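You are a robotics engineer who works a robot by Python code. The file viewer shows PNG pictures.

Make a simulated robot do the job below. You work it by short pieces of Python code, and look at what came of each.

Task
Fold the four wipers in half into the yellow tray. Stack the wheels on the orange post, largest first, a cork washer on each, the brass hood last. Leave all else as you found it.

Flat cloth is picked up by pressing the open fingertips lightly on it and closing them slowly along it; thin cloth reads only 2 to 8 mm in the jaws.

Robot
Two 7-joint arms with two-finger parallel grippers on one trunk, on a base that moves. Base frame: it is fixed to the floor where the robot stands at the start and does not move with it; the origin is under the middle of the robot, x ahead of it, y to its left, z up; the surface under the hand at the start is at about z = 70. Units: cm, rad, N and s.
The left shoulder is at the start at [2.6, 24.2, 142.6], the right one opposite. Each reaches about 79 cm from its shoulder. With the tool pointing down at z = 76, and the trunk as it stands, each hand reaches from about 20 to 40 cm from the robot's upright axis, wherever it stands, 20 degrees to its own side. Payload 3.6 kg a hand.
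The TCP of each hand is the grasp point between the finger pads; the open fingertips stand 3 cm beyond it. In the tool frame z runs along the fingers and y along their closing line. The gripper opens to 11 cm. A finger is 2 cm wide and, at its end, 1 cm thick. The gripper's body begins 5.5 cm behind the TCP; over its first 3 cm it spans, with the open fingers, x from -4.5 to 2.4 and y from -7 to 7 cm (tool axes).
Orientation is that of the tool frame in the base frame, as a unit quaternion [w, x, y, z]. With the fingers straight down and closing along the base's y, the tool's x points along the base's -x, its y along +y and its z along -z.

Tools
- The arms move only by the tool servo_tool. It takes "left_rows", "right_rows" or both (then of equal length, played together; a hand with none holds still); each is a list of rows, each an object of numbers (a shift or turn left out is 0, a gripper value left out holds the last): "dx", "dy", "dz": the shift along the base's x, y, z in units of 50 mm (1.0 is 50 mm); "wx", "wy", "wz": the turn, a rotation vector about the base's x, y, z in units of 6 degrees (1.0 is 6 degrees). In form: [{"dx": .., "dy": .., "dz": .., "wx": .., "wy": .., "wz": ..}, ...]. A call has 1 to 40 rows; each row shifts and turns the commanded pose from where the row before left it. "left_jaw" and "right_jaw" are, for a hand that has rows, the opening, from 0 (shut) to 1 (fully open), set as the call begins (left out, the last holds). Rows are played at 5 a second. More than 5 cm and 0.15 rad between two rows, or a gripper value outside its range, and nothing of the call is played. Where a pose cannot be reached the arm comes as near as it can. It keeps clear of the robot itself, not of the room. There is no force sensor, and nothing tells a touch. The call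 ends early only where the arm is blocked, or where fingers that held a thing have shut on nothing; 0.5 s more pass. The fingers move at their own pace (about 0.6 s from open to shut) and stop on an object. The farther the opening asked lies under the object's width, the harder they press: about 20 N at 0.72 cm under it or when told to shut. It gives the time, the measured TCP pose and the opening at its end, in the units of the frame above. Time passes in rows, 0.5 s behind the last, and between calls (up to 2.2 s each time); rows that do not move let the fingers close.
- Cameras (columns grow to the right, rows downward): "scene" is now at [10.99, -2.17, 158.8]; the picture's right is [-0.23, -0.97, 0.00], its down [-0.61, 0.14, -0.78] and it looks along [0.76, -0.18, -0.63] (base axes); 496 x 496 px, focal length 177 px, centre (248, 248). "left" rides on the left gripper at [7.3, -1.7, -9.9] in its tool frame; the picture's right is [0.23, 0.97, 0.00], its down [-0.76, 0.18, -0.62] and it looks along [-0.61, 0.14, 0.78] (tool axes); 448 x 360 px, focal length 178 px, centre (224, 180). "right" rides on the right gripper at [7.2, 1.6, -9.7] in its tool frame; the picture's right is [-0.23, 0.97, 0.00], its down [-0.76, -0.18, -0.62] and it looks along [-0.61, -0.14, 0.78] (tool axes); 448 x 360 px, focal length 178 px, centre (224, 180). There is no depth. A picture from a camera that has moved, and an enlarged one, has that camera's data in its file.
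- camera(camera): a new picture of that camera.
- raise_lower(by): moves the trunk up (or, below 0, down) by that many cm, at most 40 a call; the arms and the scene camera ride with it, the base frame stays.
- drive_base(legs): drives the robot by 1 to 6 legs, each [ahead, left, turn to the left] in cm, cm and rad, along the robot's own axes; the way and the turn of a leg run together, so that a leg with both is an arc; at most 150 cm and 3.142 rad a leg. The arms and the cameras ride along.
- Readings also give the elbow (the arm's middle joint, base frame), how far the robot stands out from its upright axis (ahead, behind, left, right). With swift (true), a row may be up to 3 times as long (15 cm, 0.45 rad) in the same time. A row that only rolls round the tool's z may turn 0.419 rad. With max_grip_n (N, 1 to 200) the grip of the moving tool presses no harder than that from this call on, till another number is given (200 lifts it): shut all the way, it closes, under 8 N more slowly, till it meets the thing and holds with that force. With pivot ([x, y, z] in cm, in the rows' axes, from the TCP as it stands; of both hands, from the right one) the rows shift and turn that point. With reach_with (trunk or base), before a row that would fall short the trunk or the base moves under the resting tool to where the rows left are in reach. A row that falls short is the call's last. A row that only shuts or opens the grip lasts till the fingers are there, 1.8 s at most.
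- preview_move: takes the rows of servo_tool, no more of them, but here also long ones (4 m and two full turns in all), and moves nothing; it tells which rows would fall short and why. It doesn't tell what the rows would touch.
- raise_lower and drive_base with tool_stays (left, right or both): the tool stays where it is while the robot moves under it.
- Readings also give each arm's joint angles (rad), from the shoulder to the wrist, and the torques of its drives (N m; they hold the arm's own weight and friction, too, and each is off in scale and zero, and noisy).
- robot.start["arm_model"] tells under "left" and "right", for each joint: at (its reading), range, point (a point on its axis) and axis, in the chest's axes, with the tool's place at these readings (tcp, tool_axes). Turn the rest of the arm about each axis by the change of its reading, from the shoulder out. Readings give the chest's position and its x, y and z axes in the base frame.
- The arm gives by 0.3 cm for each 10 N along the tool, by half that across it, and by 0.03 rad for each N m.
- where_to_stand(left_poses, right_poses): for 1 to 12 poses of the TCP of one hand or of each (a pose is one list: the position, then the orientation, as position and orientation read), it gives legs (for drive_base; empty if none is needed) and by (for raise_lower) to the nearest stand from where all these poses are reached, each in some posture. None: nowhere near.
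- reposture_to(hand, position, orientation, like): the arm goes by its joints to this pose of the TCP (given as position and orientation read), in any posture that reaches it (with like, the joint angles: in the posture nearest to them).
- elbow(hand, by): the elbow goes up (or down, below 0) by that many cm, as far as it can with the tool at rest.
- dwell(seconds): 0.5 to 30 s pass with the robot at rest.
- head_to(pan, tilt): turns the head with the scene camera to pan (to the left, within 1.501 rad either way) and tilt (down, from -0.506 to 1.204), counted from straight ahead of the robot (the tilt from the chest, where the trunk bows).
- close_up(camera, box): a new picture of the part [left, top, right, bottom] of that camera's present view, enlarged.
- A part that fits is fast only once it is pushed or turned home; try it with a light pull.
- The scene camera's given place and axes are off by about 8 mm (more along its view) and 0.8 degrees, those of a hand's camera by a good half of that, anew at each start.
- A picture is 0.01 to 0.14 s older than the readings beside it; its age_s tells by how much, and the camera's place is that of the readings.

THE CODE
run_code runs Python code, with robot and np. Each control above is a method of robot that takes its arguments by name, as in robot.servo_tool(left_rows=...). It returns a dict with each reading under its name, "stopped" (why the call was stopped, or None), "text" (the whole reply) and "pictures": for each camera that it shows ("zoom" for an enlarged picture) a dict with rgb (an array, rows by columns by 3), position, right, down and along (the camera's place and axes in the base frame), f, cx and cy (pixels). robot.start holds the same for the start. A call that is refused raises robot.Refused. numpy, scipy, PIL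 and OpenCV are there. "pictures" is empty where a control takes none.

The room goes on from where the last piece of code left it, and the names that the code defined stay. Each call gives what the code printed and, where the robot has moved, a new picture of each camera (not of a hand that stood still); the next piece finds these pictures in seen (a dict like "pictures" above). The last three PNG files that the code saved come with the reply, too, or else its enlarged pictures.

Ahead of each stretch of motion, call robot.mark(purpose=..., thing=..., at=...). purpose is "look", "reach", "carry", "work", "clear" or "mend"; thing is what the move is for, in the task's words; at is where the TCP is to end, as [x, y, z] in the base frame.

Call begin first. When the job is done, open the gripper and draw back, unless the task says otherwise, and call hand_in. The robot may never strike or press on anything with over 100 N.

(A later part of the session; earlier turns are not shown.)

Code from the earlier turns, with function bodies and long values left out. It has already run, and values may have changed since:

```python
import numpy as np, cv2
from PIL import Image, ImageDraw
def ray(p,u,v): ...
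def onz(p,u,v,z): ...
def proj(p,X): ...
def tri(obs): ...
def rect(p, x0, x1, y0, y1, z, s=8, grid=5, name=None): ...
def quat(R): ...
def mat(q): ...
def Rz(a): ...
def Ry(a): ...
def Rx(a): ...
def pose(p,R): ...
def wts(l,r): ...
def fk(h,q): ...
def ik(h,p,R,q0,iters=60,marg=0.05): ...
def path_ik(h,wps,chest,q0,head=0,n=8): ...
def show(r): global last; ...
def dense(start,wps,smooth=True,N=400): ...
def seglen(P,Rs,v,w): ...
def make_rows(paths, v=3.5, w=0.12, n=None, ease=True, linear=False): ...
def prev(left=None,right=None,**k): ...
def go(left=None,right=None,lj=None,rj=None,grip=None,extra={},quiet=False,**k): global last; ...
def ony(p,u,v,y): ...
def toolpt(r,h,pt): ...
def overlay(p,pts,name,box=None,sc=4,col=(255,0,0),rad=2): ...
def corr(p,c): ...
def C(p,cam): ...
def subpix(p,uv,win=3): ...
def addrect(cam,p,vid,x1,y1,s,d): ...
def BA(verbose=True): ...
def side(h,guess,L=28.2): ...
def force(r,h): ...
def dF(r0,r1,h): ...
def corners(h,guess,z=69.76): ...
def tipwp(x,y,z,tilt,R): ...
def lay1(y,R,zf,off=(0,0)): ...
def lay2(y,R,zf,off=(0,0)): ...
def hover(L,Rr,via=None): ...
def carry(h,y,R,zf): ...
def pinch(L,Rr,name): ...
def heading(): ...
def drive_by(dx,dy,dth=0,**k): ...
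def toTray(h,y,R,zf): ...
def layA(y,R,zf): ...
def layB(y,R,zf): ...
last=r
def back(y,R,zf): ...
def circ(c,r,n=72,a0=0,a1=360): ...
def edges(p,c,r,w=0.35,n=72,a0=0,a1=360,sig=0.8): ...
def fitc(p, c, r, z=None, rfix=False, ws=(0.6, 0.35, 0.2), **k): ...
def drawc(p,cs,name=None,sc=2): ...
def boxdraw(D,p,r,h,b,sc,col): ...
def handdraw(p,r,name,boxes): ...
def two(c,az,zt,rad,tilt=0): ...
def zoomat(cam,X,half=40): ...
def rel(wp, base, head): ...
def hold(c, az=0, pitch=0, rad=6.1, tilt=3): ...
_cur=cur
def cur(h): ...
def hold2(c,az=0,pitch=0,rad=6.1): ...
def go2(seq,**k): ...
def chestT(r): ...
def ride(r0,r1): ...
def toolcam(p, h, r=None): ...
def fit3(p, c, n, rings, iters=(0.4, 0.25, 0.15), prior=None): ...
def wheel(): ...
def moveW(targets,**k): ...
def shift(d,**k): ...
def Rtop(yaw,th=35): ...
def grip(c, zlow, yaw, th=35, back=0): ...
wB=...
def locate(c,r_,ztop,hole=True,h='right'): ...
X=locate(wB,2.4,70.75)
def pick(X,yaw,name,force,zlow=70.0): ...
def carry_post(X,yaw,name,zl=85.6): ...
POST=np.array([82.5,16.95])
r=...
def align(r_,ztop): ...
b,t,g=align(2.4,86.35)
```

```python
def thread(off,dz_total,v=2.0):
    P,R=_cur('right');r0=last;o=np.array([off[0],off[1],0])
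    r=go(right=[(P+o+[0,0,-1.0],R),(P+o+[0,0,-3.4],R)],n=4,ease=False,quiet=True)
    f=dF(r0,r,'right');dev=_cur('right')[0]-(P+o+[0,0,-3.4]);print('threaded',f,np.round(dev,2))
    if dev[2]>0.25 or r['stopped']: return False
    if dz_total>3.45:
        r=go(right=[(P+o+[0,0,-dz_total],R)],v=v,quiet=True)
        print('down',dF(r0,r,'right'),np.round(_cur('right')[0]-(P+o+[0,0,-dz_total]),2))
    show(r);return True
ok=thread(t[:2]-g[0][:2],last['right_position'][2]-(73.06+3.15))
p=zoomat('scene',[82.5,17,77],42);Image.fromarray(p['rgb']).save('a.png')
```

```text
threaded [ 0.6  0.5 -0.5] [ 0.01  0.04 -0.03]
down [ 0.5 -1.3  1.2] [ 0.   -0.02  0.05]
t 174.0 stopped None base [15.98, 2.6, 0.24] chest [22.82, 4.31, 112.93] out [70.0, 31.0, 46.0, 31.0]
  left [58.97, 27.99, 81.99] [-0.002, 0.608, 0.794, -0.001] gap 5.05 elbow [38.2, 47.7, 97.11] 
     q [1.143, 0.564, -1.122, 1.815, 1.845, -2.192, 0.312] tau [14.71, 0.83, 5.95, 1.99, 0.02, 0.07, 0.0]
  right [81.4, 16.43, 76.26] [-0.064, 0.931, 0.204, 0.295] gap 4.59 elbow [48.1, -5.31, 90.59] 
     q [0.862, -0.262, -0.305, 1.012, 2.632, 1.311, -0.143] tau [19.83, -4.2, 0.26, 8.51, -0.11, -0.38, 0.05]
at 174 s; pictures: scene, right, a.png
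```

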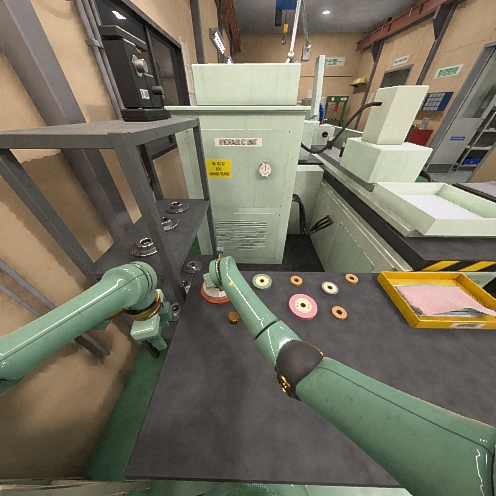

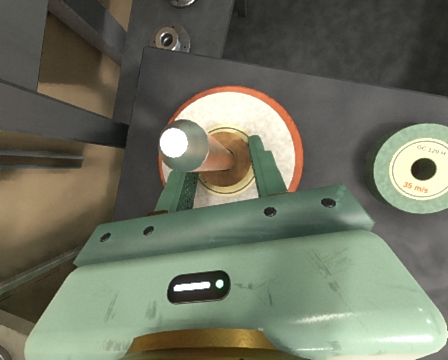

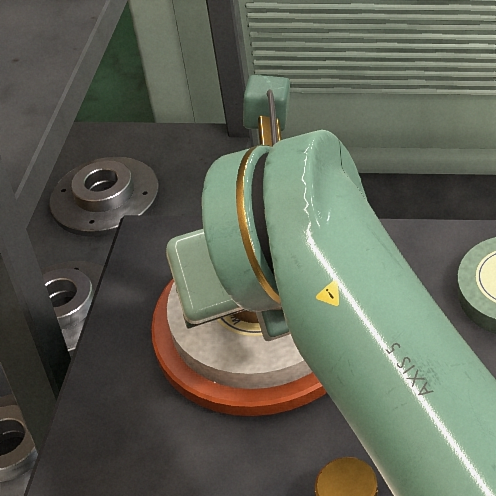

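```python
def release_and_hover(name,nxt,c,yaw,opening,rel_open,zl=72.9,via_z=None):
    P,R=_cur('right')
    robot.mark(purpose='clear',thing=name,at=[round(float(a),1) for a in P-6*R[:,2]])
    r=robot.servo_tool(right_rows=[{}],right_jaw=rel_open/11,max_grip_n=40)
    global last;last=r;print('gap',r['right_finger_gap'])
    robot.mark(purpose='reach',thing=nxt,at=[round(float(a),1) for a in grip(c,70,yaw)[0]])
    back=P-R[:,2]*3.5-Rz(25)@np.array([2.5,0,0])+[0,0,0.6]
    tgt=grip(c,zl,yaw);mid=((back+tgt[0])/2,Rtop((25+yaw)/2));mid[0][2]=max(tgt[0][2]+2.5,(back[2]+tgt[0][2])/2+1)
    mid[0][0]=min(mid[0][0],back[0]+2) if np.linalg.norm(np.array(c[:2])-POST)<22 else mid[0][0]
    seq=[(back,R),mid,tgt]
    t=prev(right=seq,v=3)
    if 'every row' in t: return go(right=seq,v=3,rj=opening)
PINK=[74.25,-14.85]
r=release_and_hover('first cork washer','second (pink) wheel',PINK,25,11,7)
X=locate(PINK,5.0,71.15)
p=zoomat('scene',[82.5,17,77],42);Image.fromarray(p['rgb']).save('b.png')
```

```text
gap 7.01
rows 14
every row is in reach
t 177.8 stopped None base [15.98, 2.61, 0.24] chest [22.84, 4.32, 112.92] out [56.0, 31.0, 46.0, 39.0]
  left [58.98, 28.0, 82.0] [-0.002, 0.608, 0.794, -0.001] gap 5.05 elbow [38.2, 47.7, 97.11] 
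     q [1.143, 0.564, -1.122, 1.815, 1.847, -2.192, 0.314] tau [14.41, 0.34, 6.07, 2.15, -0.04, 0.11, 0.0]
  right [73.17, -15.37, 76.01] [-0.066, 0.931, 0.207, 0.295] gap 11.0 elbow [36.4, -15.0, 82.0] 
     q [0.337, -0.108, 0.384, 1.929, 2.766, 1.808, -1.141] tau [12.11, 1.44, -0.68, 8.63, 0.18, -0.23, 0.04]
on plane [ 74.5  -14.67  71.15] 1.003 1.0 free [ 74.5  -14.66  71.11] 0.97
at 178 s; pictures: scene, right, a.png, b.png
```

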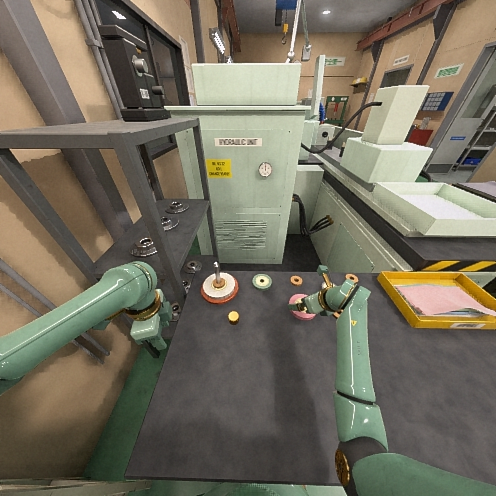

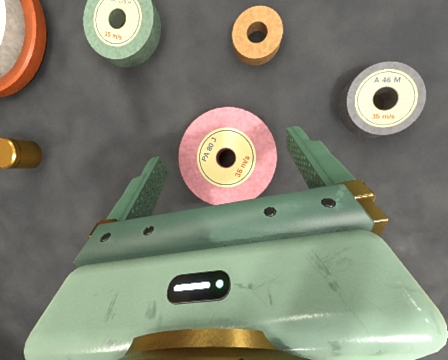

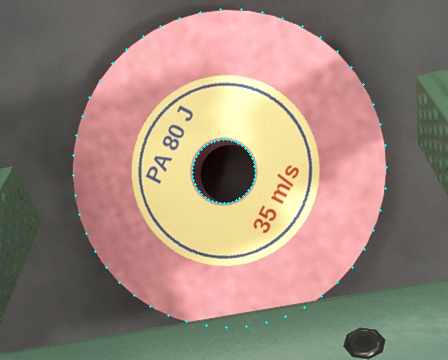

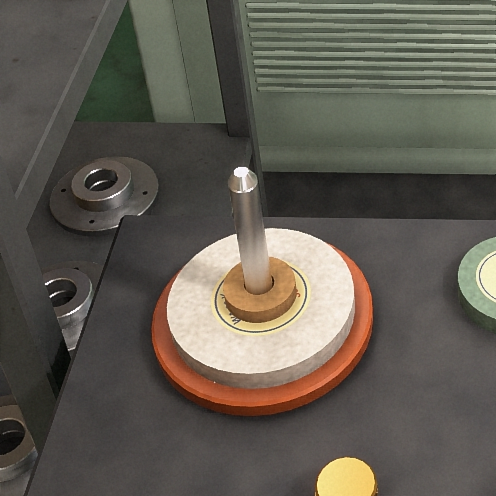

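```python
def carry_post(X,yaw,name,zl=85.6,before=10):
    X=np.array(X[:2]);d=POST-X;L=np.linalg.norm(d);u=d/L
    robot.mark(purpose='carry',thing=name,at=[round(float(a),1) for a in grip(POST,zl-3,25)[0]])
    seq=[grip(X+u*0.3,74,yaw),grip(POST-u*before,zl-0.2,25+(yaw-25)*0.25),grip(POST,zl,25)]
    t=prev(right=seq,v=3)
    if 'every row' in t: return go(right=seq,v=3)
def align(r_,ztop,a0=0,a1=360):
    p=zoomat('right',[82.5,16.95,ztop],40);P=zoomat('right',[82.5,16.95,ztop],max(40,min(110,int(r_*16))))
    f=fitc(P,[82.5,16.95,ztop],r_,ws=(.45,.25,.12),a0=a0,a1=a1)
    g=fit3(P,f[0],[0,0,1],[(r_,a0,a1,0),(1.0,0,360,0)],iters=(.1,.07),prior=0.05)
    t=fitc(p,[82.5,16.95,84.0],0.43,ws=(.26,.15,.08))
    print('rim',np.round(f[0],2),round(f[1],3),round(f[2],2),'free',np.round(g[0],2),np.round(g[1],3),round(g[2],2),'tip',np.round(t[0],2),round(t[1],3),round(t[2],2))
    Image.fromarray(np.hstack([np.array(drawc(p,[(g[0],1.0),(t[0],t[1])],sc=1)),np.array(drawc(P,[(f[0],f[1])],sc=1))])).save('a.png')
    return f[0],t[0],g
r=pick(X,25,'second (pink) wheel',40)
if 9.4<r['right_finger_gap']<10.2:
    r=carry_post(X,25,'second (pink) wheel')
    b,t,g=align(5.0,86.75,-110,160)
```

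```text
down [73.43, -15.23, 73.1] [ 1.9 -0.1 -0.3]
t 179.7 stopped None base [15.98, 2.61, 0.24] chest [22.85, 4.3, 112.92] out [56.0, 31.0, 46.0, 39.0]
  left [58.99, 27.98, 81.98] [-0.002, 0.608, 0.794, -0.001] gap 5.05 elbow [38.2, 47.7, 97.11] 
     q [1.143, 0.564, -1.122, 1.815, 1.845, -2.192, 0.312] tau [14.98, 0.63, 5.84, 2.3, 0.06, 0.01, 0.04]
  right [73.45, -15.18, 73.0] [-0.066, 0.932, 0.206, 0.291] gap 9.86 elbow [36.01, -14.12, 82.11] 
     q [0.333, -0.14, 0.41, 1.841, 2.801, 1.693, -1.14] tau [12.27, 0.73, -0.87, 9.83, 0.35, -0.16, -0.02]
rows 16
every row is in reach
t 183.4 stopped None base [15.98, 2.6, 0.24] chest [22.86, 4.29, 112.93] out [71.0, 31.0, 46.0, 31.0]
  left [59.0, 27.98, 81.96] [-0.002, 0.608, 0.794, -0.001] gap 5.05 elbow [38.2, 47.7, 97.11] 
     q [1.143, 0.564, -1.122, 1.815, 1.847, -2.192, 0.314] tau [15.41, 1.3, 5.66, 2.52, 0.05, 0.03, 0.04]
  right [81.45, 16.46, 88.69] [-0.064, 0.931, 0.206, 0.296] gap 9.86 elbow [50.01, -4.0, 93.09] 
     q [0.97, -0.291, -0.286, 1.26, 2.471, 1.763, -0.367] tau [22.53, -3.63, 0.17, 10.62, -0.17, -0.56, -0.03]
rim [82.53 17.   86.75] 5.012 1.0 free [82.51 16.98 86.78] [-0.008 -0.006  1.   ] 0.88 tip [82.51 17.01 84.  ] 0.434 0.97
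at 183 s; pictures: scene, right, a.png
```

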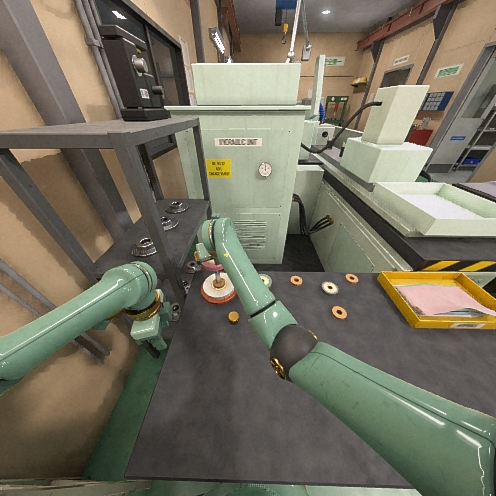

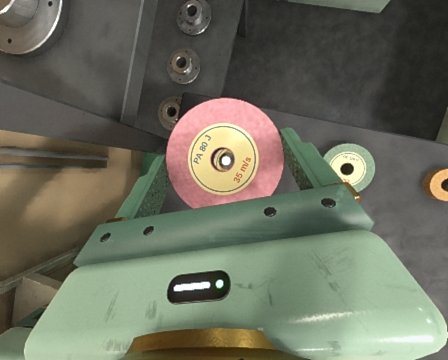

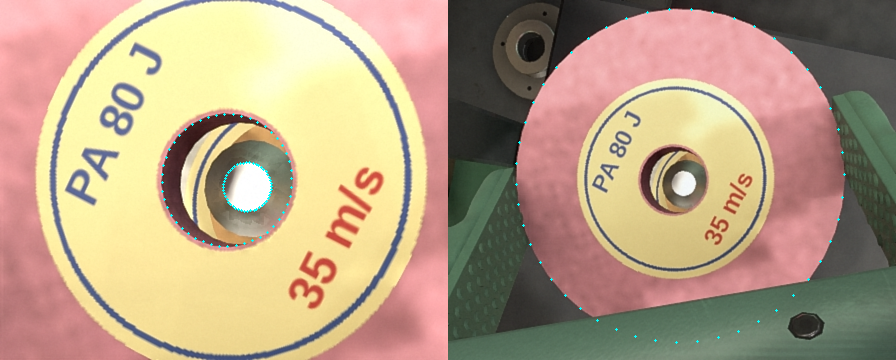

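```python
ok=thread(t[:2]-g[0][:2],last['right_position'][2]-(73.0+4.33))
WC=[86.7,-14.9]
if ok:
    r=release_and_hover('second (pink) wheel','second cork washer',WC,12,6.8,11,zl=72.6)
    X=locate(WC,2.4,70.75)
    p=zoomat('scene',[82.5,17,77],42);Image.fromarray(p['rgb']).save('b.png')
```

```text
threaded [-1.6 -1.2  0.9] [-0.05  0.02  0.07]
down [-0.2 -2.4  5.7] [0.09 0.02 0.08]
t 185.9 stopped None base [15.98, 2.6, 0.24] chest [22.84, 4.29, 112.94] out [71.0, 31.0, 46.0, 31.0]
  left [58.99, 27.99, 81.98] [-0.002, 0.608, 0.794, -0.001] gap 5.05 elbow [38.2, 47.7, 97.11] 
     q [1.143, 0.564, -1.122, 1.815, 1.847, -2.192, 0.314] tau [14.78, 0.77, 6.09, 2.05, 0.0, 0.09, 0.0]
  right [81.53, 16.51, 77.41] [-0.064, 0.93, 0.206, 0.297] gap 9.86 elbow [47.31, -3.91, 90.8] 
     q [0.853, -0.325, -0.195, 1.044, 2.545, 1.337, -0.234] tau [18.56, -4.45, -0.24, 9.12, -0.02, -0.27, 0.07]
gap 10.97
rows 15
every row is in reach
t 190.0 stopped None base [15.98, 2.61, 0.24] chest [22.82, 4.29, 112.94] out [66.0, 31.0, 46.0, 40.0]
  left [58.98, 28.0, 81.98] [-0.002, 0.608, 0.794, -0.001] gap 5.05 elbow [38.2, 47.7, 97.11] 
     q [1.143, 0.564, -1.122, 1.815, 1.845, -2.192, 0.312] tau [14.63, 0.56, 5.87, 1.98, 0.03, 0.07, -0.02]
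  right [85.58, -15.16, 75.79] [-0.03, 0.949, 0.101, 0.296] gap 6.79 elbow [46.7, -14.2, 86.2] 
     q [0.691, -0.054, 0.368, 1.415, 2.674, 1.522, -0.792] tau [18.7, 1.31, -1.11, 9.05, 0.07, -0.37, 0.06]
on plane [ 86.92 -14.76  70.75] 1.001 1.0 free [ 86.92 -14.75  70.69] 1.0
at 190 s; pictures: scene, right, a.png, b.png
```

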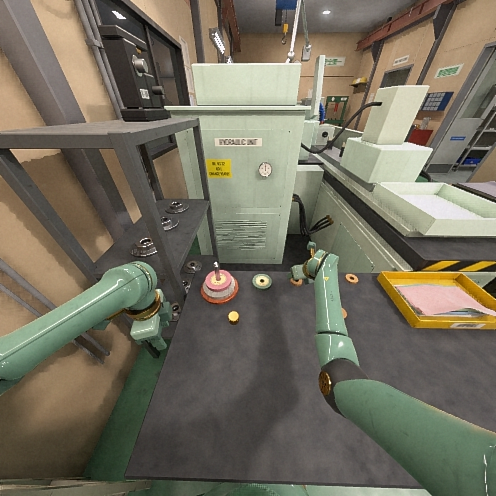

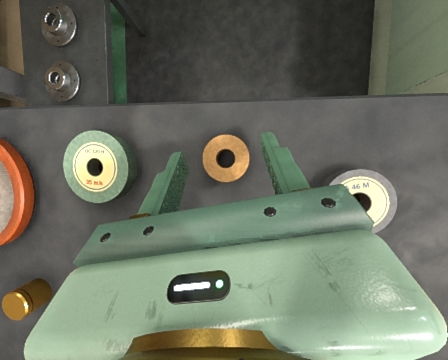

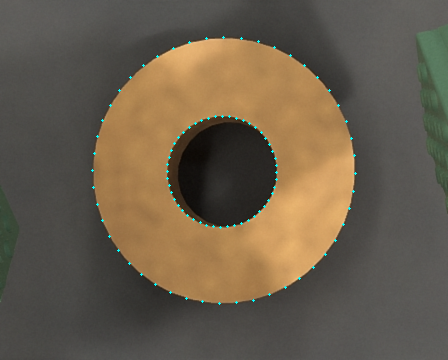

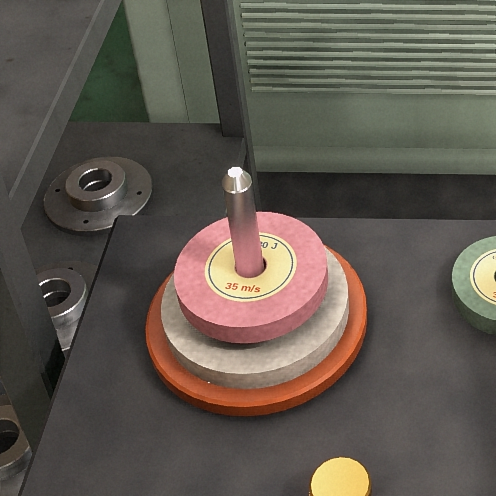

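```python
print('stand',fitc(p,[82.5,16.9,70.8],7.5,ws=(.4,.25,.15),a0=90,a1=300),'tip',fitc(p,[82.5,17,83.75],0.43,ws=(.26,.15)))
r=pick(X,12,'second cork washer',12)
if 4.2<r['right_finger_gap']<5:
    r=carry_post(X,12,'second cork washer',before=8)
    b,t,g=align(2.4,86.35)
```

```text
stand (array([82.44638423, 17.01144894, 70.8       ]), np.float64(7.483270926213102), 0.9722222222222222, 72) tip (array([82.68503692, 17.09963935, 83.75      ]), np.float64(0.46038321816220507), 0.971830985915493, 71)
down [85.76, -15.01, 73.1] [ 1.4 -0.  -1. ]
t 192.3 stopped None base [15.98, 2.61, 0.24] chest [22.8, 4.3, 112.91] out [67.0, 31.0, 46.0, 40.0]
  left [58.97, 27.99, 81.98] [-0.002, 0.608, 0.794, -0.001] gap 5.05 elbow [38.2, 47.7, 97.11] 
     q [1.143, 0.564, -1.122, 1.815, 1.845, -2.192, 0.312] tau [14.8, 1.01, 5.86, 2.1, 0.01, 0.05, 0.01]
  right [85.73, -15.04, 73.13] [-0.033, 0.948, 0.099, 0.3] gap 4.68 elbow [46.4, -13.9, 86.1] 
     q [0.686, -0.068, 0.403, 1.339, 2.719, 1.401, -0.777] tau [17.71, 1.31, -0.76, 8.14, 0.11, -0.31, 0.03]
rows 15
every row is in reach
t 195.8 stopped None base [15.98, 2.6, 0.24] chest [22.8, 4.29, 112.94] out [70.0, 31.0, 46.0, 31.0]
  left [58.97, 27.98, 81.99] [-0.002, 0.608, 0.794, -0.001] gap 5.05 elbow [38.2, 47.61, 97.1] 
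     q [1.141, 0.562, -1.122, 1.813, 1.845, -2.192, 0.312] tau [14.5, 0.61, 6.01, 2.23, 0.04, 0.08, 0.01]
  right [81.45, 16.52, 88.64] [-0.065, 0.931, 0.206, 0.295] gap 4.68 elbow [50.2, -4.27, 93.2] 
     q [0.976, -0.279, -0.3, 1.255, 2.492, 1.759, -0.351] tau [21.4, -3.3, 0.77, 8.86, -0.04, -0.35, 0.05]
rim [82.49 17.02 86.35] 2.375 0.96 free [82.49 17.04 86.19] [-0.01  -0.013  1.   ] 0.92 tip [82.49 17.04 84.  ] 0.437 1.0
at 196 s; pictures: scene, right, a.png
```

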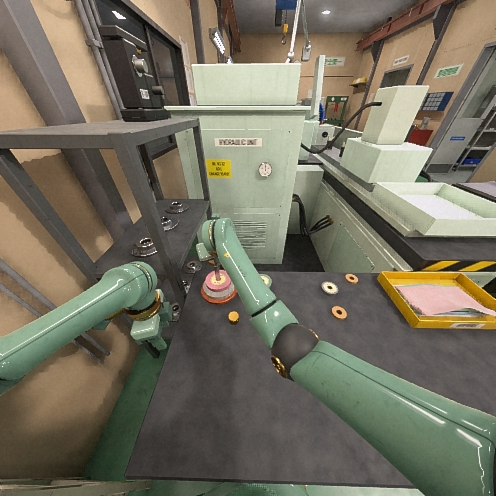

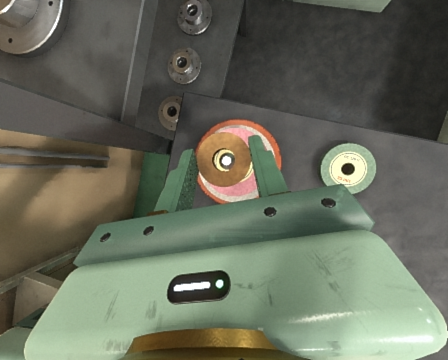

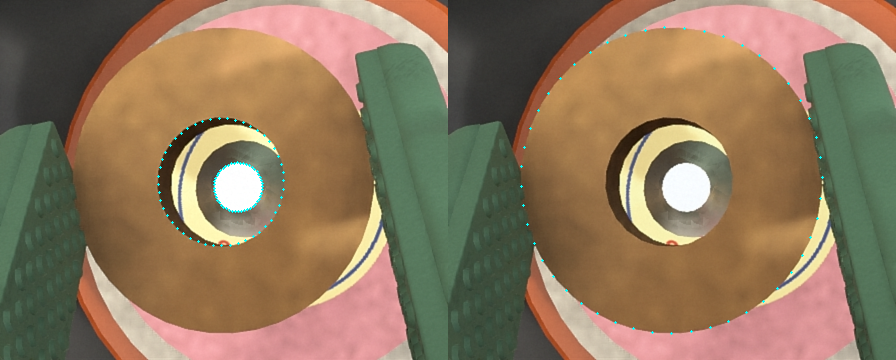

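```python
def release_and_hover(name,nxt,c,yaw,opening,rel_open,zl=72.9):
    P,R=_cur('right')
    robot.mark(purpose='clear',thing=name,at=[round(float(a),1) for a in P-6*R[:,2]])
    r=robot.servo_tool(right_rows=[{}],right_jaw=rel_open/11,max_grip_n=40)
    global last;last=r;print('gap',r['right_finger_gap'])
    robot.mark(purpose='reach',thing=nxt,at=[round(float(a),1) for a in grip(c,70,yaw)[0]])
    f=Rz(25)@np.array([1.,0,0])
    b1=P-f*1.0+[0,0,2.0];b2=P-f*3.0+[0,0,3.4];b3=P-f*5.0+[0,-1.0,3.6]
    tgt=grip(c,zl,yaw);mid=((b3+tgt[0])/2,Rtop((25+yaw)/2));mid[0][2]=max(tgt[0][2]+2.5,(b3[2]+tgt[0][2])/2+2)
    if np.linalg.norm(np.array(c[:2])-POST)<22: mid[0][0]=min(mid[0][0],b3[0]+3)
    seq=[(b1,R),(b2,R),(b3,R),mid,tgt]
    t=prev(right=seq,v=2.8)
    if 'every row' in t: return go(right=seq,v=2.8,rj=opening)
ok=thread(t[:2]-g[0][:2],last['right_position'][2]-(73.13+4.4+1.6+0.03))
GREEN=[85.7,-0.35]
if ok:
    r=release_and_hover('second cork washer','third (green) wheel',GREEN,25,9.8,7,zl=72.9)
    X=locate(GREEN,4.0,71.15)
    p=zoomat('scene',[82.5,17,77],42);Image.fromarray(p['rgb']).save('b.png')
```

```text
threaded [ 0.4 -0.1 -0.6] [ 0.02 -0.07  0.01]
down [ 2.2 -0.2 -0.3] [-0.02  0.01  0.  ]
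t 198.3 stopped None base [15.98, 2.6, 0.24] chest [22.82, 4.3, 112.93] out [70.0, 31.0, 46.0, 31.0]
  left [58.98, 27.99, 81.98] [-0.002, 0.608, 0.794, -0.001] gap 5.05 elbow [38.21, 47.71, 97.1] 
     q [1.141, 0.562, -1.122, 1.813, 1.845, -2.192, 0.312] tau [15.03, 0.92, 6.05, 2.24, 0.0, 0.04, 0.0]
  right [81.43, 16.53, 79.16] [-0.065, 0.931, 0.204, 0.295] gap 4.68 elbow [47.59, -4.1, 91.0] 
     q [0.862, -0.312, -0.227, 1.091, 2.546, 1.412, -0.246] tau [19.49, -4.56, -0.29, 9.82, -0.1, -0.31, 0.03]
gap 6.97
rows 11
every row is in reach
t 201.8 stopped None base [15.98, 2.61, 0.24] chest [22.81, 4.31, 112.92] out [70.0, 31.0, 46.0, 30.0]
  left [58.97, 28.01, 81.99] [-0.002, 0.608, 0.794, -0.001] gap 5.05 elbow [38.21, 47.71, 97.1] 
     q [1.143, 0.564, -1.122, 1.815, 1.845, -2.192, 0.312] tau [14.45, 0.39, 6.0, 2.1, 0.0, 0.14, -0.02]
  right [84.72, -0.97, 75.99] [-0.069, 0.93, 0.209, 0.294] gap 9.77 elbow [46.79, -11.2, 87.01] 
     q [0.719, -0.12, 0.089, 1.325, 2.733, 1.466, -0.696] tau [18.4, -1.12, -0.61, 9.84, 0.05, -0.32, 0.06]
on plane [85.79 -0.27 71.15] 1.021 1.0 free [85.78 -0.26 71.11] 0.98
at 202 s; pictures: scene, right, a.png, b.png
```

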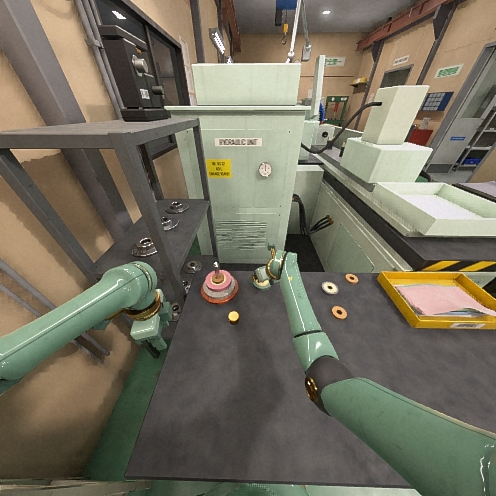

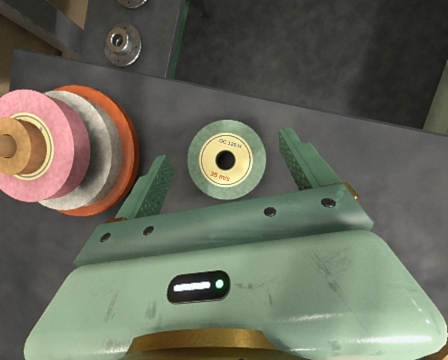

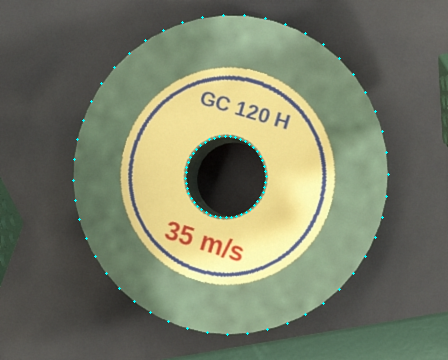

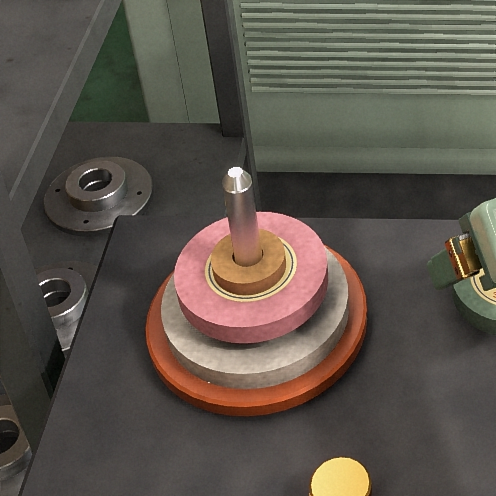

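```python
POST=np.array([82.48,16.97])
r=pick(X,25,'third (green) wheel',35);zp=r['right_position'][2]
if 7.4<r['right_finger_gap']<8.2:
    r=carry_post(X,25,'third (green) wheel',before=10)
    b,t,g=align(4.0,86.75,-130,180)
```

```text
down [84.65, -0.67, 73.09] [-0.1 -0.2  0.4]
t 204.0 stopped None base [15.98, 2.6, 0.24] chest [22.84, 4.29, 112.91] out [70.0, 31.0, 46.0, 30.0]
  left [58.99, 27.99, 81.97] [-0.002, 0.608, 0.794, -0.001] gap 5.05 elbow [38.21, 47.71, 97.1] 
     q [1.143, 0.564, -1.122, 1.815, 1.845, -2.192, 0.312] tau [15.24, 1.05, 6.01, 2.65, 0.05, 0.08, 0.04]
  right [84.68, -0.74, 73.09] [-0.063, 0.931, 0.206, 0.293] gap 7.94 elbow [46.4, -10.81, 86.91] 
     q [0.71, -0.14, 0.112, 1.243, 2.742, 1.353, -0.665] tau [19.11, -1.38, -0.7, 10.35, 0.15, -0.33, 0.01]
rows 11
every row is in reach
t 206.7 stopped None base [15.98, 2.6, 0.24] chest [22.88, 4.29, 112.86] out [71.0, 31.0, 46.0, 31.0]
  left [59.0, 27.98, 81.97] [-0.002, 0.608, 0.794, -0.001] gap 5.05 elbow [38.21, 47.71, 97.1] 
     q [1.145, 0.564, -1.122, 1.817, 1.848, -2.194, 0.316] tau [15.6, 1.31, 5.86, 2.46, 0.06, 0.07, 0.02]
  right [81.39, 16.51, 88.73] [-0.065, 0.932, 0.205, 0.293] gap 7.94 elbow [50.22, -4.2, 93.21] 
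     q [0.977, -0.284, -0.297, 1.258, 2.48, 1.775, -0.361] tau [22.51, -4.09, 0.76, 10.07, -0.08, -0.43, -0.05]
rim [82.45 17.02 86.75] 4.001 0.96 free [82.46 17.01 86.75] [0.008 0.    1.   ] 0.78 tip [82.48 17.01 84.  ] 0.434 1.0
at 207 s; pictures: scene, right, a.png
```

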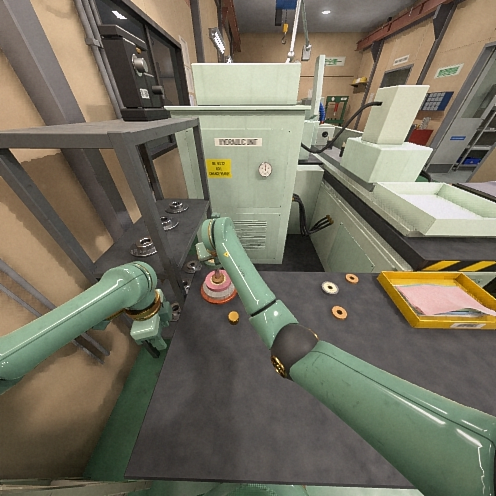

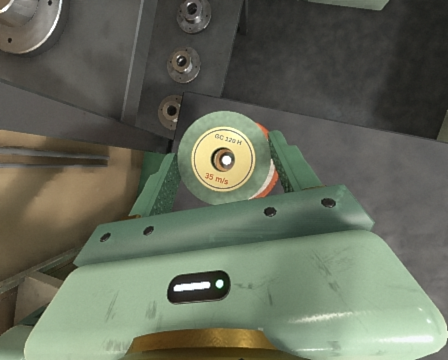

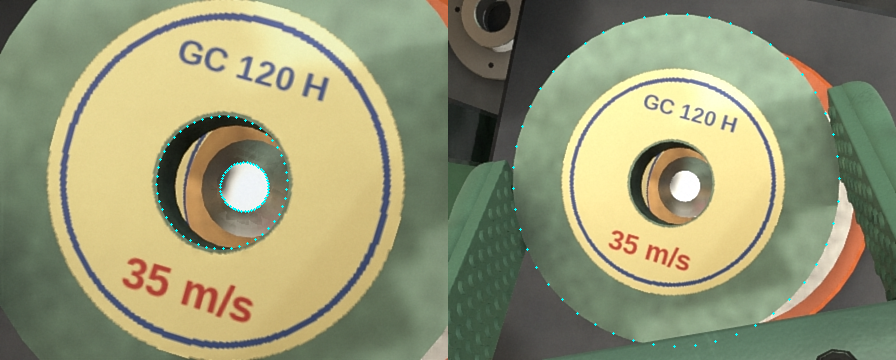

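```python
ok=thread(t[:2]-g[0][:2],last['right_position'][2]-(zp+7.15))
WA=[72.1,-27.05]
if ok:
    r=release_and_hover('third (green) wheel','third cork washer',WA,5,None,10.2,zl=72.6) if False else None
def release_and_hover(name,nxt,c,yaw,opening,rel_open,zl=72.9):
    P,R=_cur('right')
    robot.mark(purpose='clear',thing=name,at=[round(float(a),1) for a in P-6*R[:,2]])
    r=robot.servo_tool(right_rows=[{}],right_jaw=rel_open/11,max_grip_n=40)
    global last;last=r;print('gap',r['right_finger_gap'])
    f=Rz(25)@np.array([1.,0,0])
    b1=P-f*1.0+[0,0,2.0];b2=P-f*3.0+[0,0,3.4];b3=P-f*5.0+[0,-1.0,3.6]
    tgt=grip(c,zl,yaw);mid=((b3+tgt[0])/2,Rtop((25+yaw)/2));mid[0][2]=max(tgt[0][2]+2.5,(b3[2]+tgt[0][2])/2+2)
    if np.linalg.norm(np.array(c[:2])-POST)<22: mid[0][0]=min(mid[0][0],b3[0]+3)
    seq=[(b1,R),(b2,R),(b3,R),mid,tgt]
    t=prev(right=seq,v=2.8)
    if 'every row' not in t: return
    if opening>=rel_open:
        robot.mark(purpose='reach',thing=nxt,at=[round(float(a),1) for a in grip(c,70,yaw)[0]])
        return go(right=seq,v=2.8,rj=opening)
    # the jaws narrow only once they are above the part just set down
    go(right=seq[:2],n=3,ease=False,quiet=True)
    robot.mark(purpose='reach',thing=nxt,at=[round(float(a),1) for a in grip(c,70,yaw)[0]])
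    return go(right=seq[2:],v=3.2,rj=opening)
if ok:
    r=release_and_hover('third (green) wheel','third cork washer',WA,5,6.8,9.6,zl=72.6)
    X=locate(WA,2.4,70.75)
    p=zoomat('scene',[82.5,17,77],42);Image.fromarray(p['rgb']).save('b.png')
```

```text
threaded [-0.  -0.3  0.7] [ 0.02  0.04 -0.02]
down [-0.7 -3.3  6.1] [-0.05 -0.09  0.09]
t 208.9 stopped None base [15.98, 2.6, 0.24] chest [22.83, 4.29, 112.89] out [71.0, 31.0, 46.0, 31.0]
  left [58.97, 27.97, 82.0] [-0.001, 0.608, 0.794, 0.0] gap 5.05 elbow [38.21, 47.71, 97.1] 
     q [1.145, 0.564, -1.122, 1.815, 1.847, -2.194, 0.314] tau [14.37, 0.37, 6.08, 2.05, -0.01, 0.04, 0.02]
  right [81.36, 16.42, 80.33] [-0.064, 0.931, 0.205, 0.295] gap 7.94 elbow [47.79, -4.09, 91.0] 
     q [0.869, -0.312, -0.23, 1.122, 2.527, 1.464, -0.269] tau [18.95, -4.98, -0.55, 8.11, 0.19, -0.12, 0.12]
gap 9.64
rows 21
every row is in reach
t 214.1 stopped None base [15.98, 2.61, 0.24] chest [22.86, 4.3, 112.88] out [54.0, 31.0, 46.0, 48.0]
  left [58.98, 27.98, 81.98] [-0.002, 0.608, 0.794, -0.001] gap 5.05 elbow [38.21, 47.71, 97.1] 
     q [1.145, 0.564, -1.122, 1.817, 1.847, -2.194, 0.316] tau [15.41, 1.14, 5.83, 2.24, 0.07, 0.04, 0.04]
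  right [71.01, -27.25, 75.73] [-0.015, 0.952, 0.041, 0.302] gap 6.76 elbow [35.18, -17.21, 81.6] 
     q [0.295, -0.068, 0.623, 1.984, 2.77, 1.772, -1.018] tau [10.3, 3.35, -0.2, 9.35, 0.13, -0.15, 0.0]
on plane [ 72.19 -27.15  70.75] 1.0 1.0 free [ 72.19 -27.14  70.68] 1.0
at 214 s; pictures: scene, right, a.png, b.png
```

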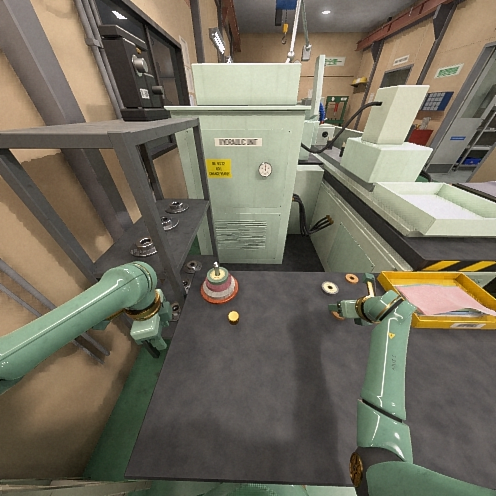

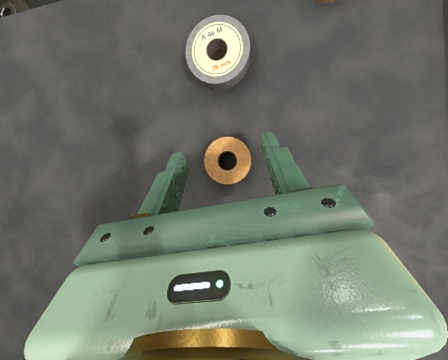

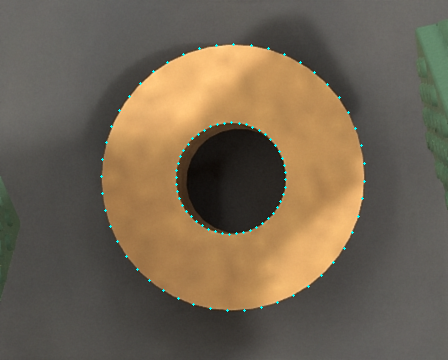

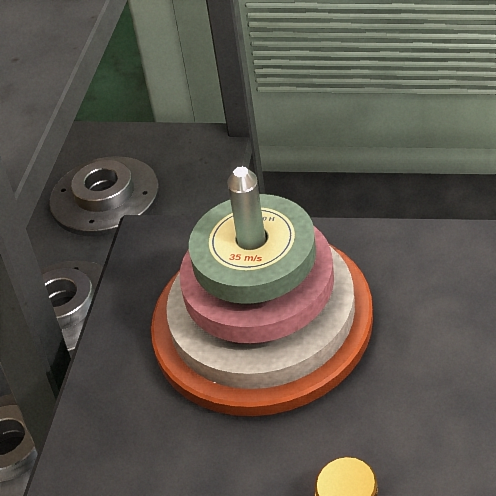

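```python
r=pick(X,5,'third cork washer',12);zp=r['right_position'][2]
if 4.2<r['right_finger_gap']<5:
    r=carry_post(X,5,'third cork washer',before=9)
    b,t,g=align(2.4,86.35)
```

```text
down [70.96, -27.19, 73.15] [-1.9 -0.6  2.2]
t 216.4 stopped None base [15.98, 2.61, 0.24] chest [22.84, 4.31, 112.88] out [54.0, 31.0, 46.0, 48.0]
  left [58.97, 27.99, 81.98] [-0.002, 0.608, 0.794, -0.001] gap 5.05 elbow [38.21, 47.71, 97.1] 
     q [1.145, 0.564, -1.122, 1.815, 1.847, -2.194, 0.314] tau [14.97, 0.87, 5.84, 2.35, 0.03, 0.04, 0.06]
  right [70.96, -27.19, 73.14] [-0.011, 0.953, 0.042, 0.301] gap 4.68 elbow [34.59, -16.11, 81.61] 
     q [0.286, -0.106, 0.646, 1.922, 2.805, 1.656, -1.016] tau [9.89, 2.53, -0.45, 7.94, 0.07, -0.24, 0.04]
rows 20
every row is in reach
t 221.0 stopped None base [15.98, 2.6, 0.24] chest [22.86, 4.31, 112.89] out [70.0, 31.0, 46.0, 31.0]
  left [58.99, 27.98, 81.98] [-0.002, 0.608, 0.794, -0.001] gap 5.05 elbow [38.21, 47.71, 97.1] 
     q [1.143, 0.564, -1.122, 1.815, 1.847, -2.194, 0.314] tau [14.73, 1.28, 6.05, 2.37, 0.04, 0.05, 0.03]
  right [81.5, 16.49, 88.66] [-0.065, 0.931, 0.206, 0.293] gap 4.68 elbow [49.99, -3.89, 93.18] 
     q [0.974, -0.295, -0.276, 1.253, 2.473, 1.765, -0.374] tau [20.34, -3.39, 0.41, 9.31, -0.09, -0.39, -0.03]
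rim [82.6  16.99 86.35] 2.369 0.88 free [82.6  17.02 86.14] [-0.001 -0.021  1.   ] 0.91 tip [82.49 17.01 84.  ] 0.438 1.0
at 221 s; pictures: scene, right, a.png
```

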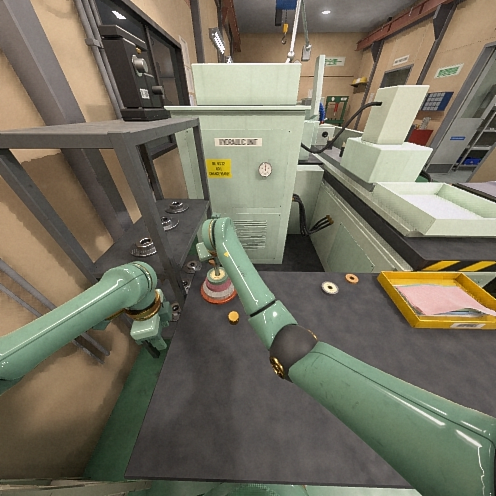

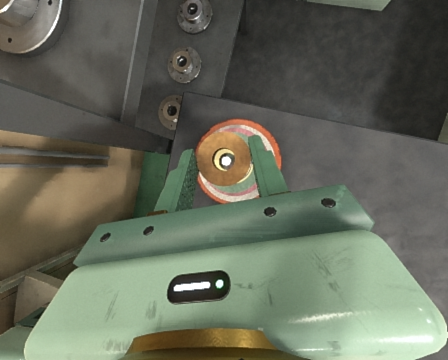

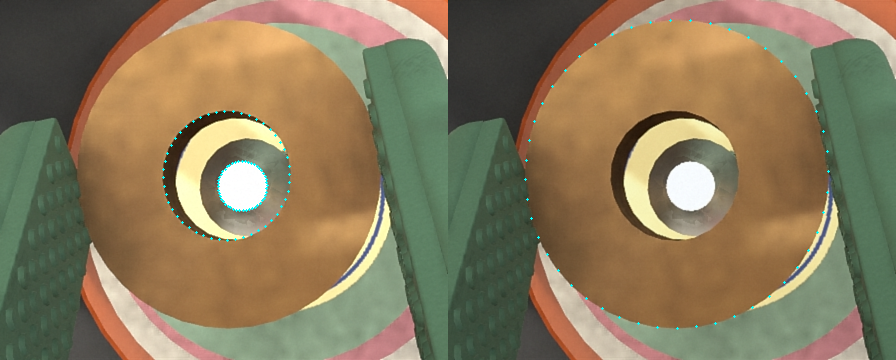

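```python
ok=thread(t[:2]-g[0][:2],last['right_position'][2]-(zp+8.86))
GREY=[82.8,-27.4]
if ok:
    r=release_and_hover('third cork washer','smallest (grey) wheel',GREY,3,8.2,7,zl=72.9)
    X=locate(GREY,3.15,71.15)
    p=zoomat('scene',[82.5,17,77],42);Image.fromarray(p['rgb']).save('b.png')
```

```text
threaded [ 0.3 -0.8 -0.3] [-0.05  0.01 -0.02]
down [-0.  -1.8  2.1] [ 0.   -0.01  0.07]
t 222.8 stopped None base [15.98, 2.6, 0.24] chest [22.84, 4.31, 112.9] out [70.0, 31.0, 46.0, 31.0]
  left [58.97, 27.98, 81.99] [-0.002, 0.608, 0.794, -0.001] gap 5.05 elbow [38.21, 47.71, 97.1] 
     q [1.143, 0.564, -1.122, 1.815, 1.847, -2.194, 0.314] tau [15.23, 0.85, 5.75, 2.12, 0.01, 0.04, 0.03]
  right [81.4, 16.47, 82.07] [-0.066, 0.931, 0.206, 0.293] gap 4.68 elbow [48.01, -3.9, 91.39] 
     q [0.883, -0.316, -0.229, 1.161, 2.51, 1.529, -0.302] tau [18.92, -4.54, -0.3, 8.59, -0.05, -0.29, 0.06]
gap 6.97
rows 21
every row is in reach
t 228.2 stopped None base [15.98, 2.61, 0.24] chest [22.85, 4.3, 112.9] out [60.0, 31.0, 46.0, 51.0]
  left [58.98, 27.99, 81.99] [-0.002, 0.608, 0.794, -0.001] gap 5.05 elbow [38.21, 47.71, 97.1] 
     q [1.143, 0.564, -1.122, 1.815, 1.847, -2.194, 0.314] tau [14.58, 0.48, 5.73, 1.98, -0.01, 0.08, -0.02]
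  right [81.67, -27.51, 75.98] [-0.009, 0.954, 0.028, 0.299] gap 8.18 elbow [44.91, -17.18, 84.8] 
     q [0.613, 0.005, 0.62, 1.574, 2.69, 1.628, -0.955] tau [16.12, 3.94, -1.02, 8.92, 0.15, -0.33, 0.06]
on plane [ 82.87 -27.32  71.15] 1.04 0.93 free [ 82.9  -27.33  71.07] 0.73
at 228 s; pictures: scene, right, a.png, b.png
```

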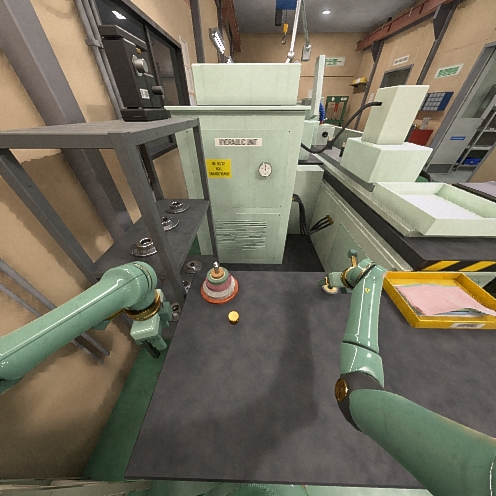

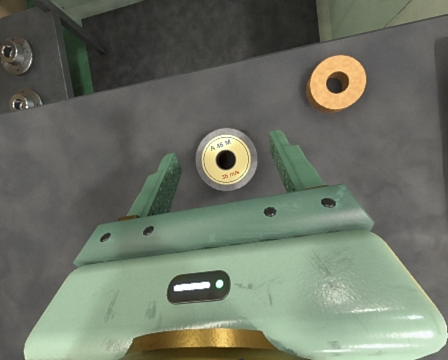

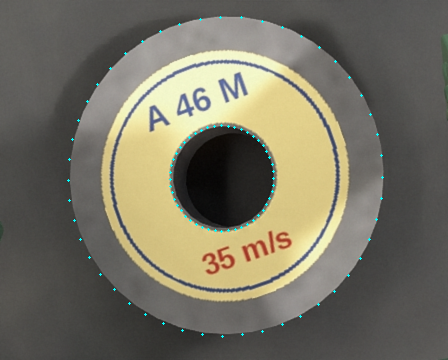

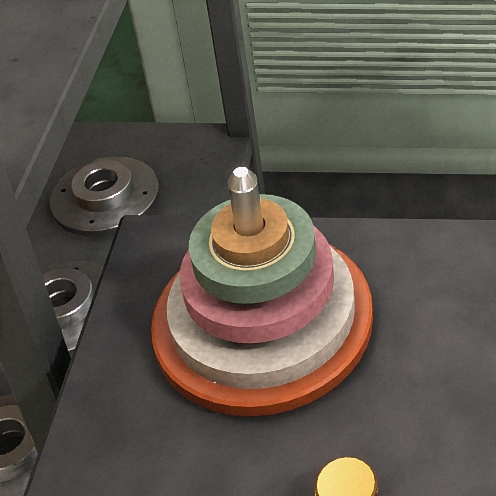

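```python
r=pick(X,3,'smallest (grey) wheel',30);zp=r['right_position'][2]
if 5.7<r['right_finger_gap']<6.5:
    r=carry_post(X,3,'smallest (grey) wheel',before=10)
    b,t,g=align(3.15,86.7)
```

```text
down [81.64, -27.37, 73.11] [ 0.5 -0.5  0. ]
t 230.0 stopped None base [15.98, 2.6, 0.24] chest [22.86, 4.3, 112.9] out [60.0, 31.0, 46.0, 50.0]
  left [58.98, 27.99, 81.98] [-0.002, 0.608, 0.794, -0.001] gap 5.05 elbow [38.21, 47.71, 97.1] 
     q [1.143, 0.564, -1.122, 1.815, 1.847, -2.194, 0.314] tau [14.87, 0.83, 5.82, 2.3, 0.05, 0.01, 0.01]
  right [81.66, -27.35, 73.14] [-0.007, 0.953, 0.023, 0.303] gap 6.17 elbow [44.39, -16.4, 84.62] 
     q [0.602, -0.024, 0.654, 1.51, 2.73, 1.499, -0.932] tau [13.36, 2.68, -0.87, 8.08, 0.05, -0.01, 0.0]
rows 19
every row is in reach
t 234.3 stopped None base [15.98, 2.61, 0.24] chest [22.81, 4.29, 112.96] out [71.0, 31.0, 46.0, 31.0]
  left [58.99, 27.98, 81.97] [-0.002, 0.608, 0.794, -0.001] gap 5.05 elbow [38.19, 47.59, 97.11] 
     q [1.141, 0.562, -1.122, 1.813, 1.845, -2.192, 0.312] tau [14.98, 0.87, 5.94, 2.58, 0.01, 0.03, 0.05]
  right [81.44, 16.42, 88.67] [-0.064, 0.932, 0.205, 0.292] gap 6.11 elbow [50.12, -4.1, 93.21] 
     q [0.976, -0.286, -0.29, 1.255, 2.478, 1.77, -0.365] tau [21.11, -4.34, 0.71, 9.25, -0.09, -0.53, 0.07]
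rim [82.6  16.87 86.7 ] 3.17 0.74 free [82.61 16.9  86.57] [ 0.071 -0.067  0.995] 0.77 tip [82.48 16.99 84.  ] 0.433 0.94
at 234 s; pictures: scene, right, a.png
```

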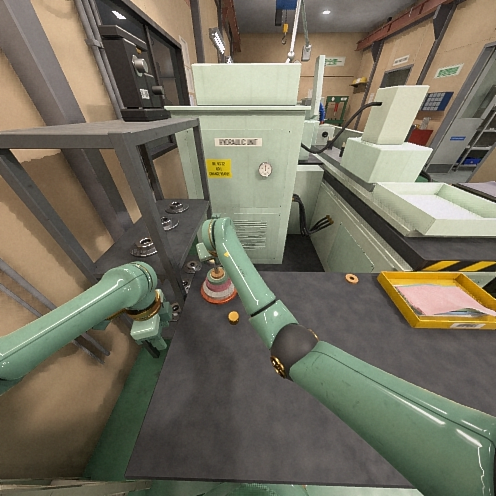

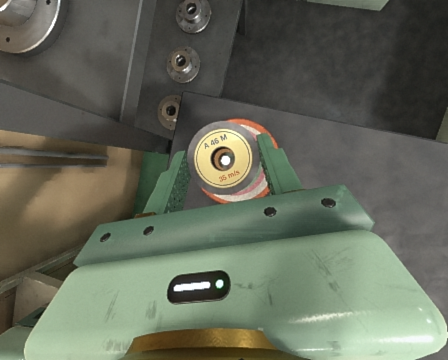

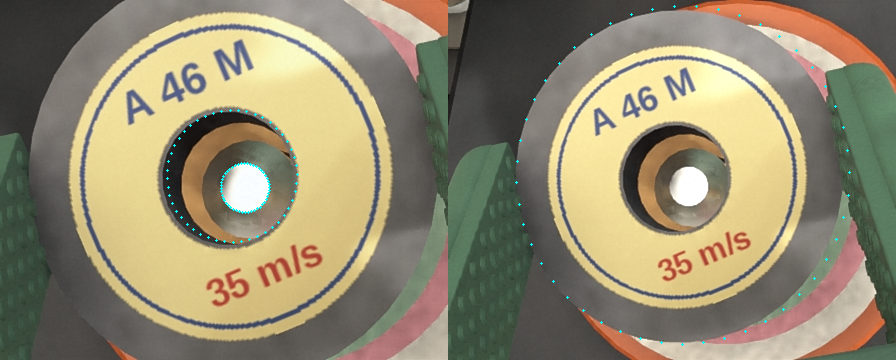

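```python
p=zoomat('right',[82.5,16.95,86.7],48)
f=fitc(p,[82.55,16.95,86.68],2.47,ws=(.1,.07));f2=fitc(p,f[0],1.07,ws=(.1,.05));print(f,f2)
off=t[:2]-f[0][:2];print(off)
if np.linalg.norm(off)<0.2 and f[2]>0.8:
    ok=thread(off,last['right_position'][2]-(zp+10.02))
    WD=[88.3,-38.6]
    if ok:
        r=release_and_hover('smallest (grey) wheel','last cork washer',WD,-8,6.8,8,zl=72.6)
        X=locate(WD,2.4,70.75)
        p=zoomat('scene',[82.5,17,77],42);Image.fromarray(p['rgb']).save('b.png')
```

```text
(array([82.56221091, 16.93920905, 86.68      ]), np.float64(2.4676081288103107), 1.0, 72) (array([82.52861021, 16.91615654, 86.68      ]), np.float64(1.040805655433725), 1.0, 66)
[-0.07737994  0.05381339]
threaded [ 2.3  1.2 -2. ] [ 0.01  0.09 -0.02]
down [ 1.9 -0.4  1.3] [-0.   -0.05  0.05]
t 236.2 stopped None base [15.98, 2.61, 0.24] chest [22.8, 4.29, 112.97] out [70.0, 31.0, 46.0, 31.0]
  left [58.98, 27.99, 81.98] [-0.002, 0.608, 0.794, -0.001] gap 5.05 elbow [38.19, 47.59, 97.11] 
     q [1.141, 0.562, -1.122, 1.813, 1.845, -2.192, 0.312] tau [14.68, 0.86, 6.0, 2.35, -0.02, 0.06, 0.01]
  right [81.36, 16.42, 83.21] [-0.064, 0.931, 0.205, 0.294] gap 6.11 elbow [48.39, -4.11, 91.6] 
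     q [0.895, -0.305, -0.251, 1.183, 2.506, 1.574, -0.307] tau [19.15, -4.85, -0.3, 9.27, 0.06, -0.28, 0.08]
gap 8.0
rows 26
every row is in reach
t 242.5 stopped None base [15.98, 2.61, 0.24] chest [22.84, 4.28, 112.93] out [64.0, 31.0, 46.0, 62.0]
  left [58.99, 27.98, 81.96] [-0.002, 0.608, 0.794, -0.001] gap 5.05 elbow [38.21, 47.7, 97.11] 
     q [1.143, 0.564, -1.122, 1.815, 1.845, -2.192, 0.312] tau [15.61, 0.58, 5.91, 2.23, 0.09, 0.01, 0.05]
  right [87.22, -38.45, 75.65] [0.017, 0.951, -0.067, 0.3] gap 6.79 elbow [52.3, -20.9, 90.4] 
     q [0.902, 0.161, 0.887, 1.122, 2.625, 1.372, -0.93] tau [18.19, 5.31, -1.94, 9.08, 0.15, -0.33, 0.05]
on plane [ 88.52 -38.67  70.75] 1.001 1.0 free [ 88.53 -38.66  70.68] 1.0
at 242 s; pictures: scene, right, a.png, b.png
```

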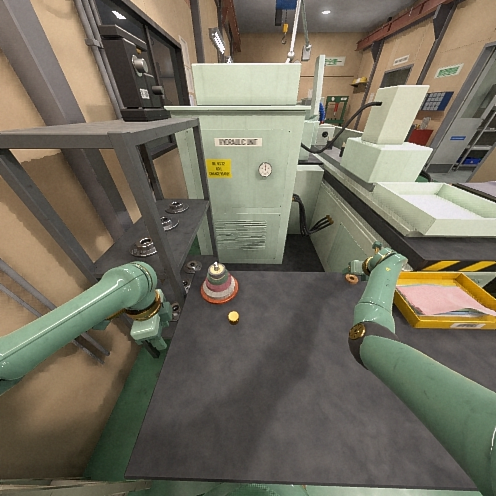

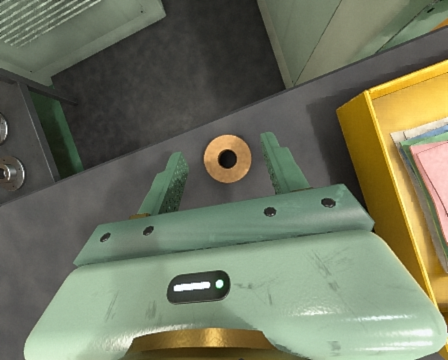

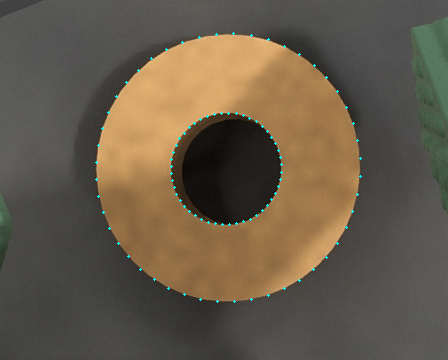

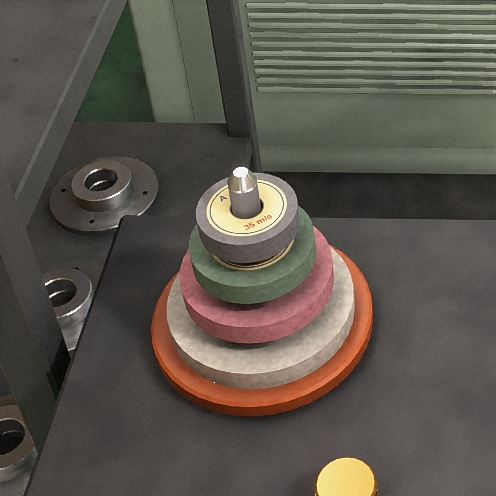

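```python
r=pick(X,-8,'last cork washer',12);zp=r['right_position'][2]
if 4.2<r['right_finger_gap']<5:
    r=carry_post(X,-8,'last cork washer',before=9)
    b,t,g=align(2.4,86.3)
```

```text
down [87.29, -38.5, 73.13] [-2.2 -0.2  1.1]
t 244.6 stopped None base [15.98, 2.61, 0.24] chest [22.84, 4.31, 112.88] out [64.0, 31.0, 46.0, 62.0]
  left [58.98, 27.98, 81.98] [-0.002, 0.608, 0.794, -0.001] gap 5.05 elbow [38.21, 47.7, 97.11] 
     q [1.145, 0.564, -1.122, 1.815, 1.847, -2.194, 0.314] tau [15.1, 0.79, 5.62, 2.04, 0.08, 0.04, 0.02]
  right [87.24, -38.48, 73.12] [0.023, 0.951, -0.066, 0.3] gap 4.74 elbow [52.5, -20.7, 90.49] 
     q [0.916, 0.15, 0.949, 1.042, 2.627, 1.26, -0.934] tau [17.89, 4.82, -1.94, 8.36, 0.22, -0.23, -0.01]
rows 24
every row is in reach
t 249.9 stopped None base [15.98, 2.6, 0.24] chest [22.84, 4.33, 112.88] out [70.0, 31.0, 46.0, 31.0]
  left [58.98, 27.99, 81.98] [-0.002, 0.608, 0.794, -0.001] gap 5.05 elbow [38.21, 47.7, 97.11] 
     q [1.145, 0.564, -1.122, 1.815, 1.847, -2.194, 0.314] tau [14.75, 1.0, 5.91, 2.34, 0.02, 0.1, -0.02]
  right [81.45, 16.43, 88.71] [-0.066, 0.931, 0.207, 0.293] gap 4.71 elbow [49.79, -3.71, 93.09] 
     q [0.969, -0.309, -0.257, 1.258, 2.454, 1.768, -0.394] tau [20.31, -3.47, 0.31, 9.35, -0.02, -0.38, -0.02]
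rim [82.55 16.94 86.3 ] 2.392 0.96 free [82.55 16.94 86.25] [ 0.008 -0.006  1.   ] 0.94 tip [82.48 17.01 84.  ] 0.436 1.0
at 250 s; pictures: scene, right, a.png
```

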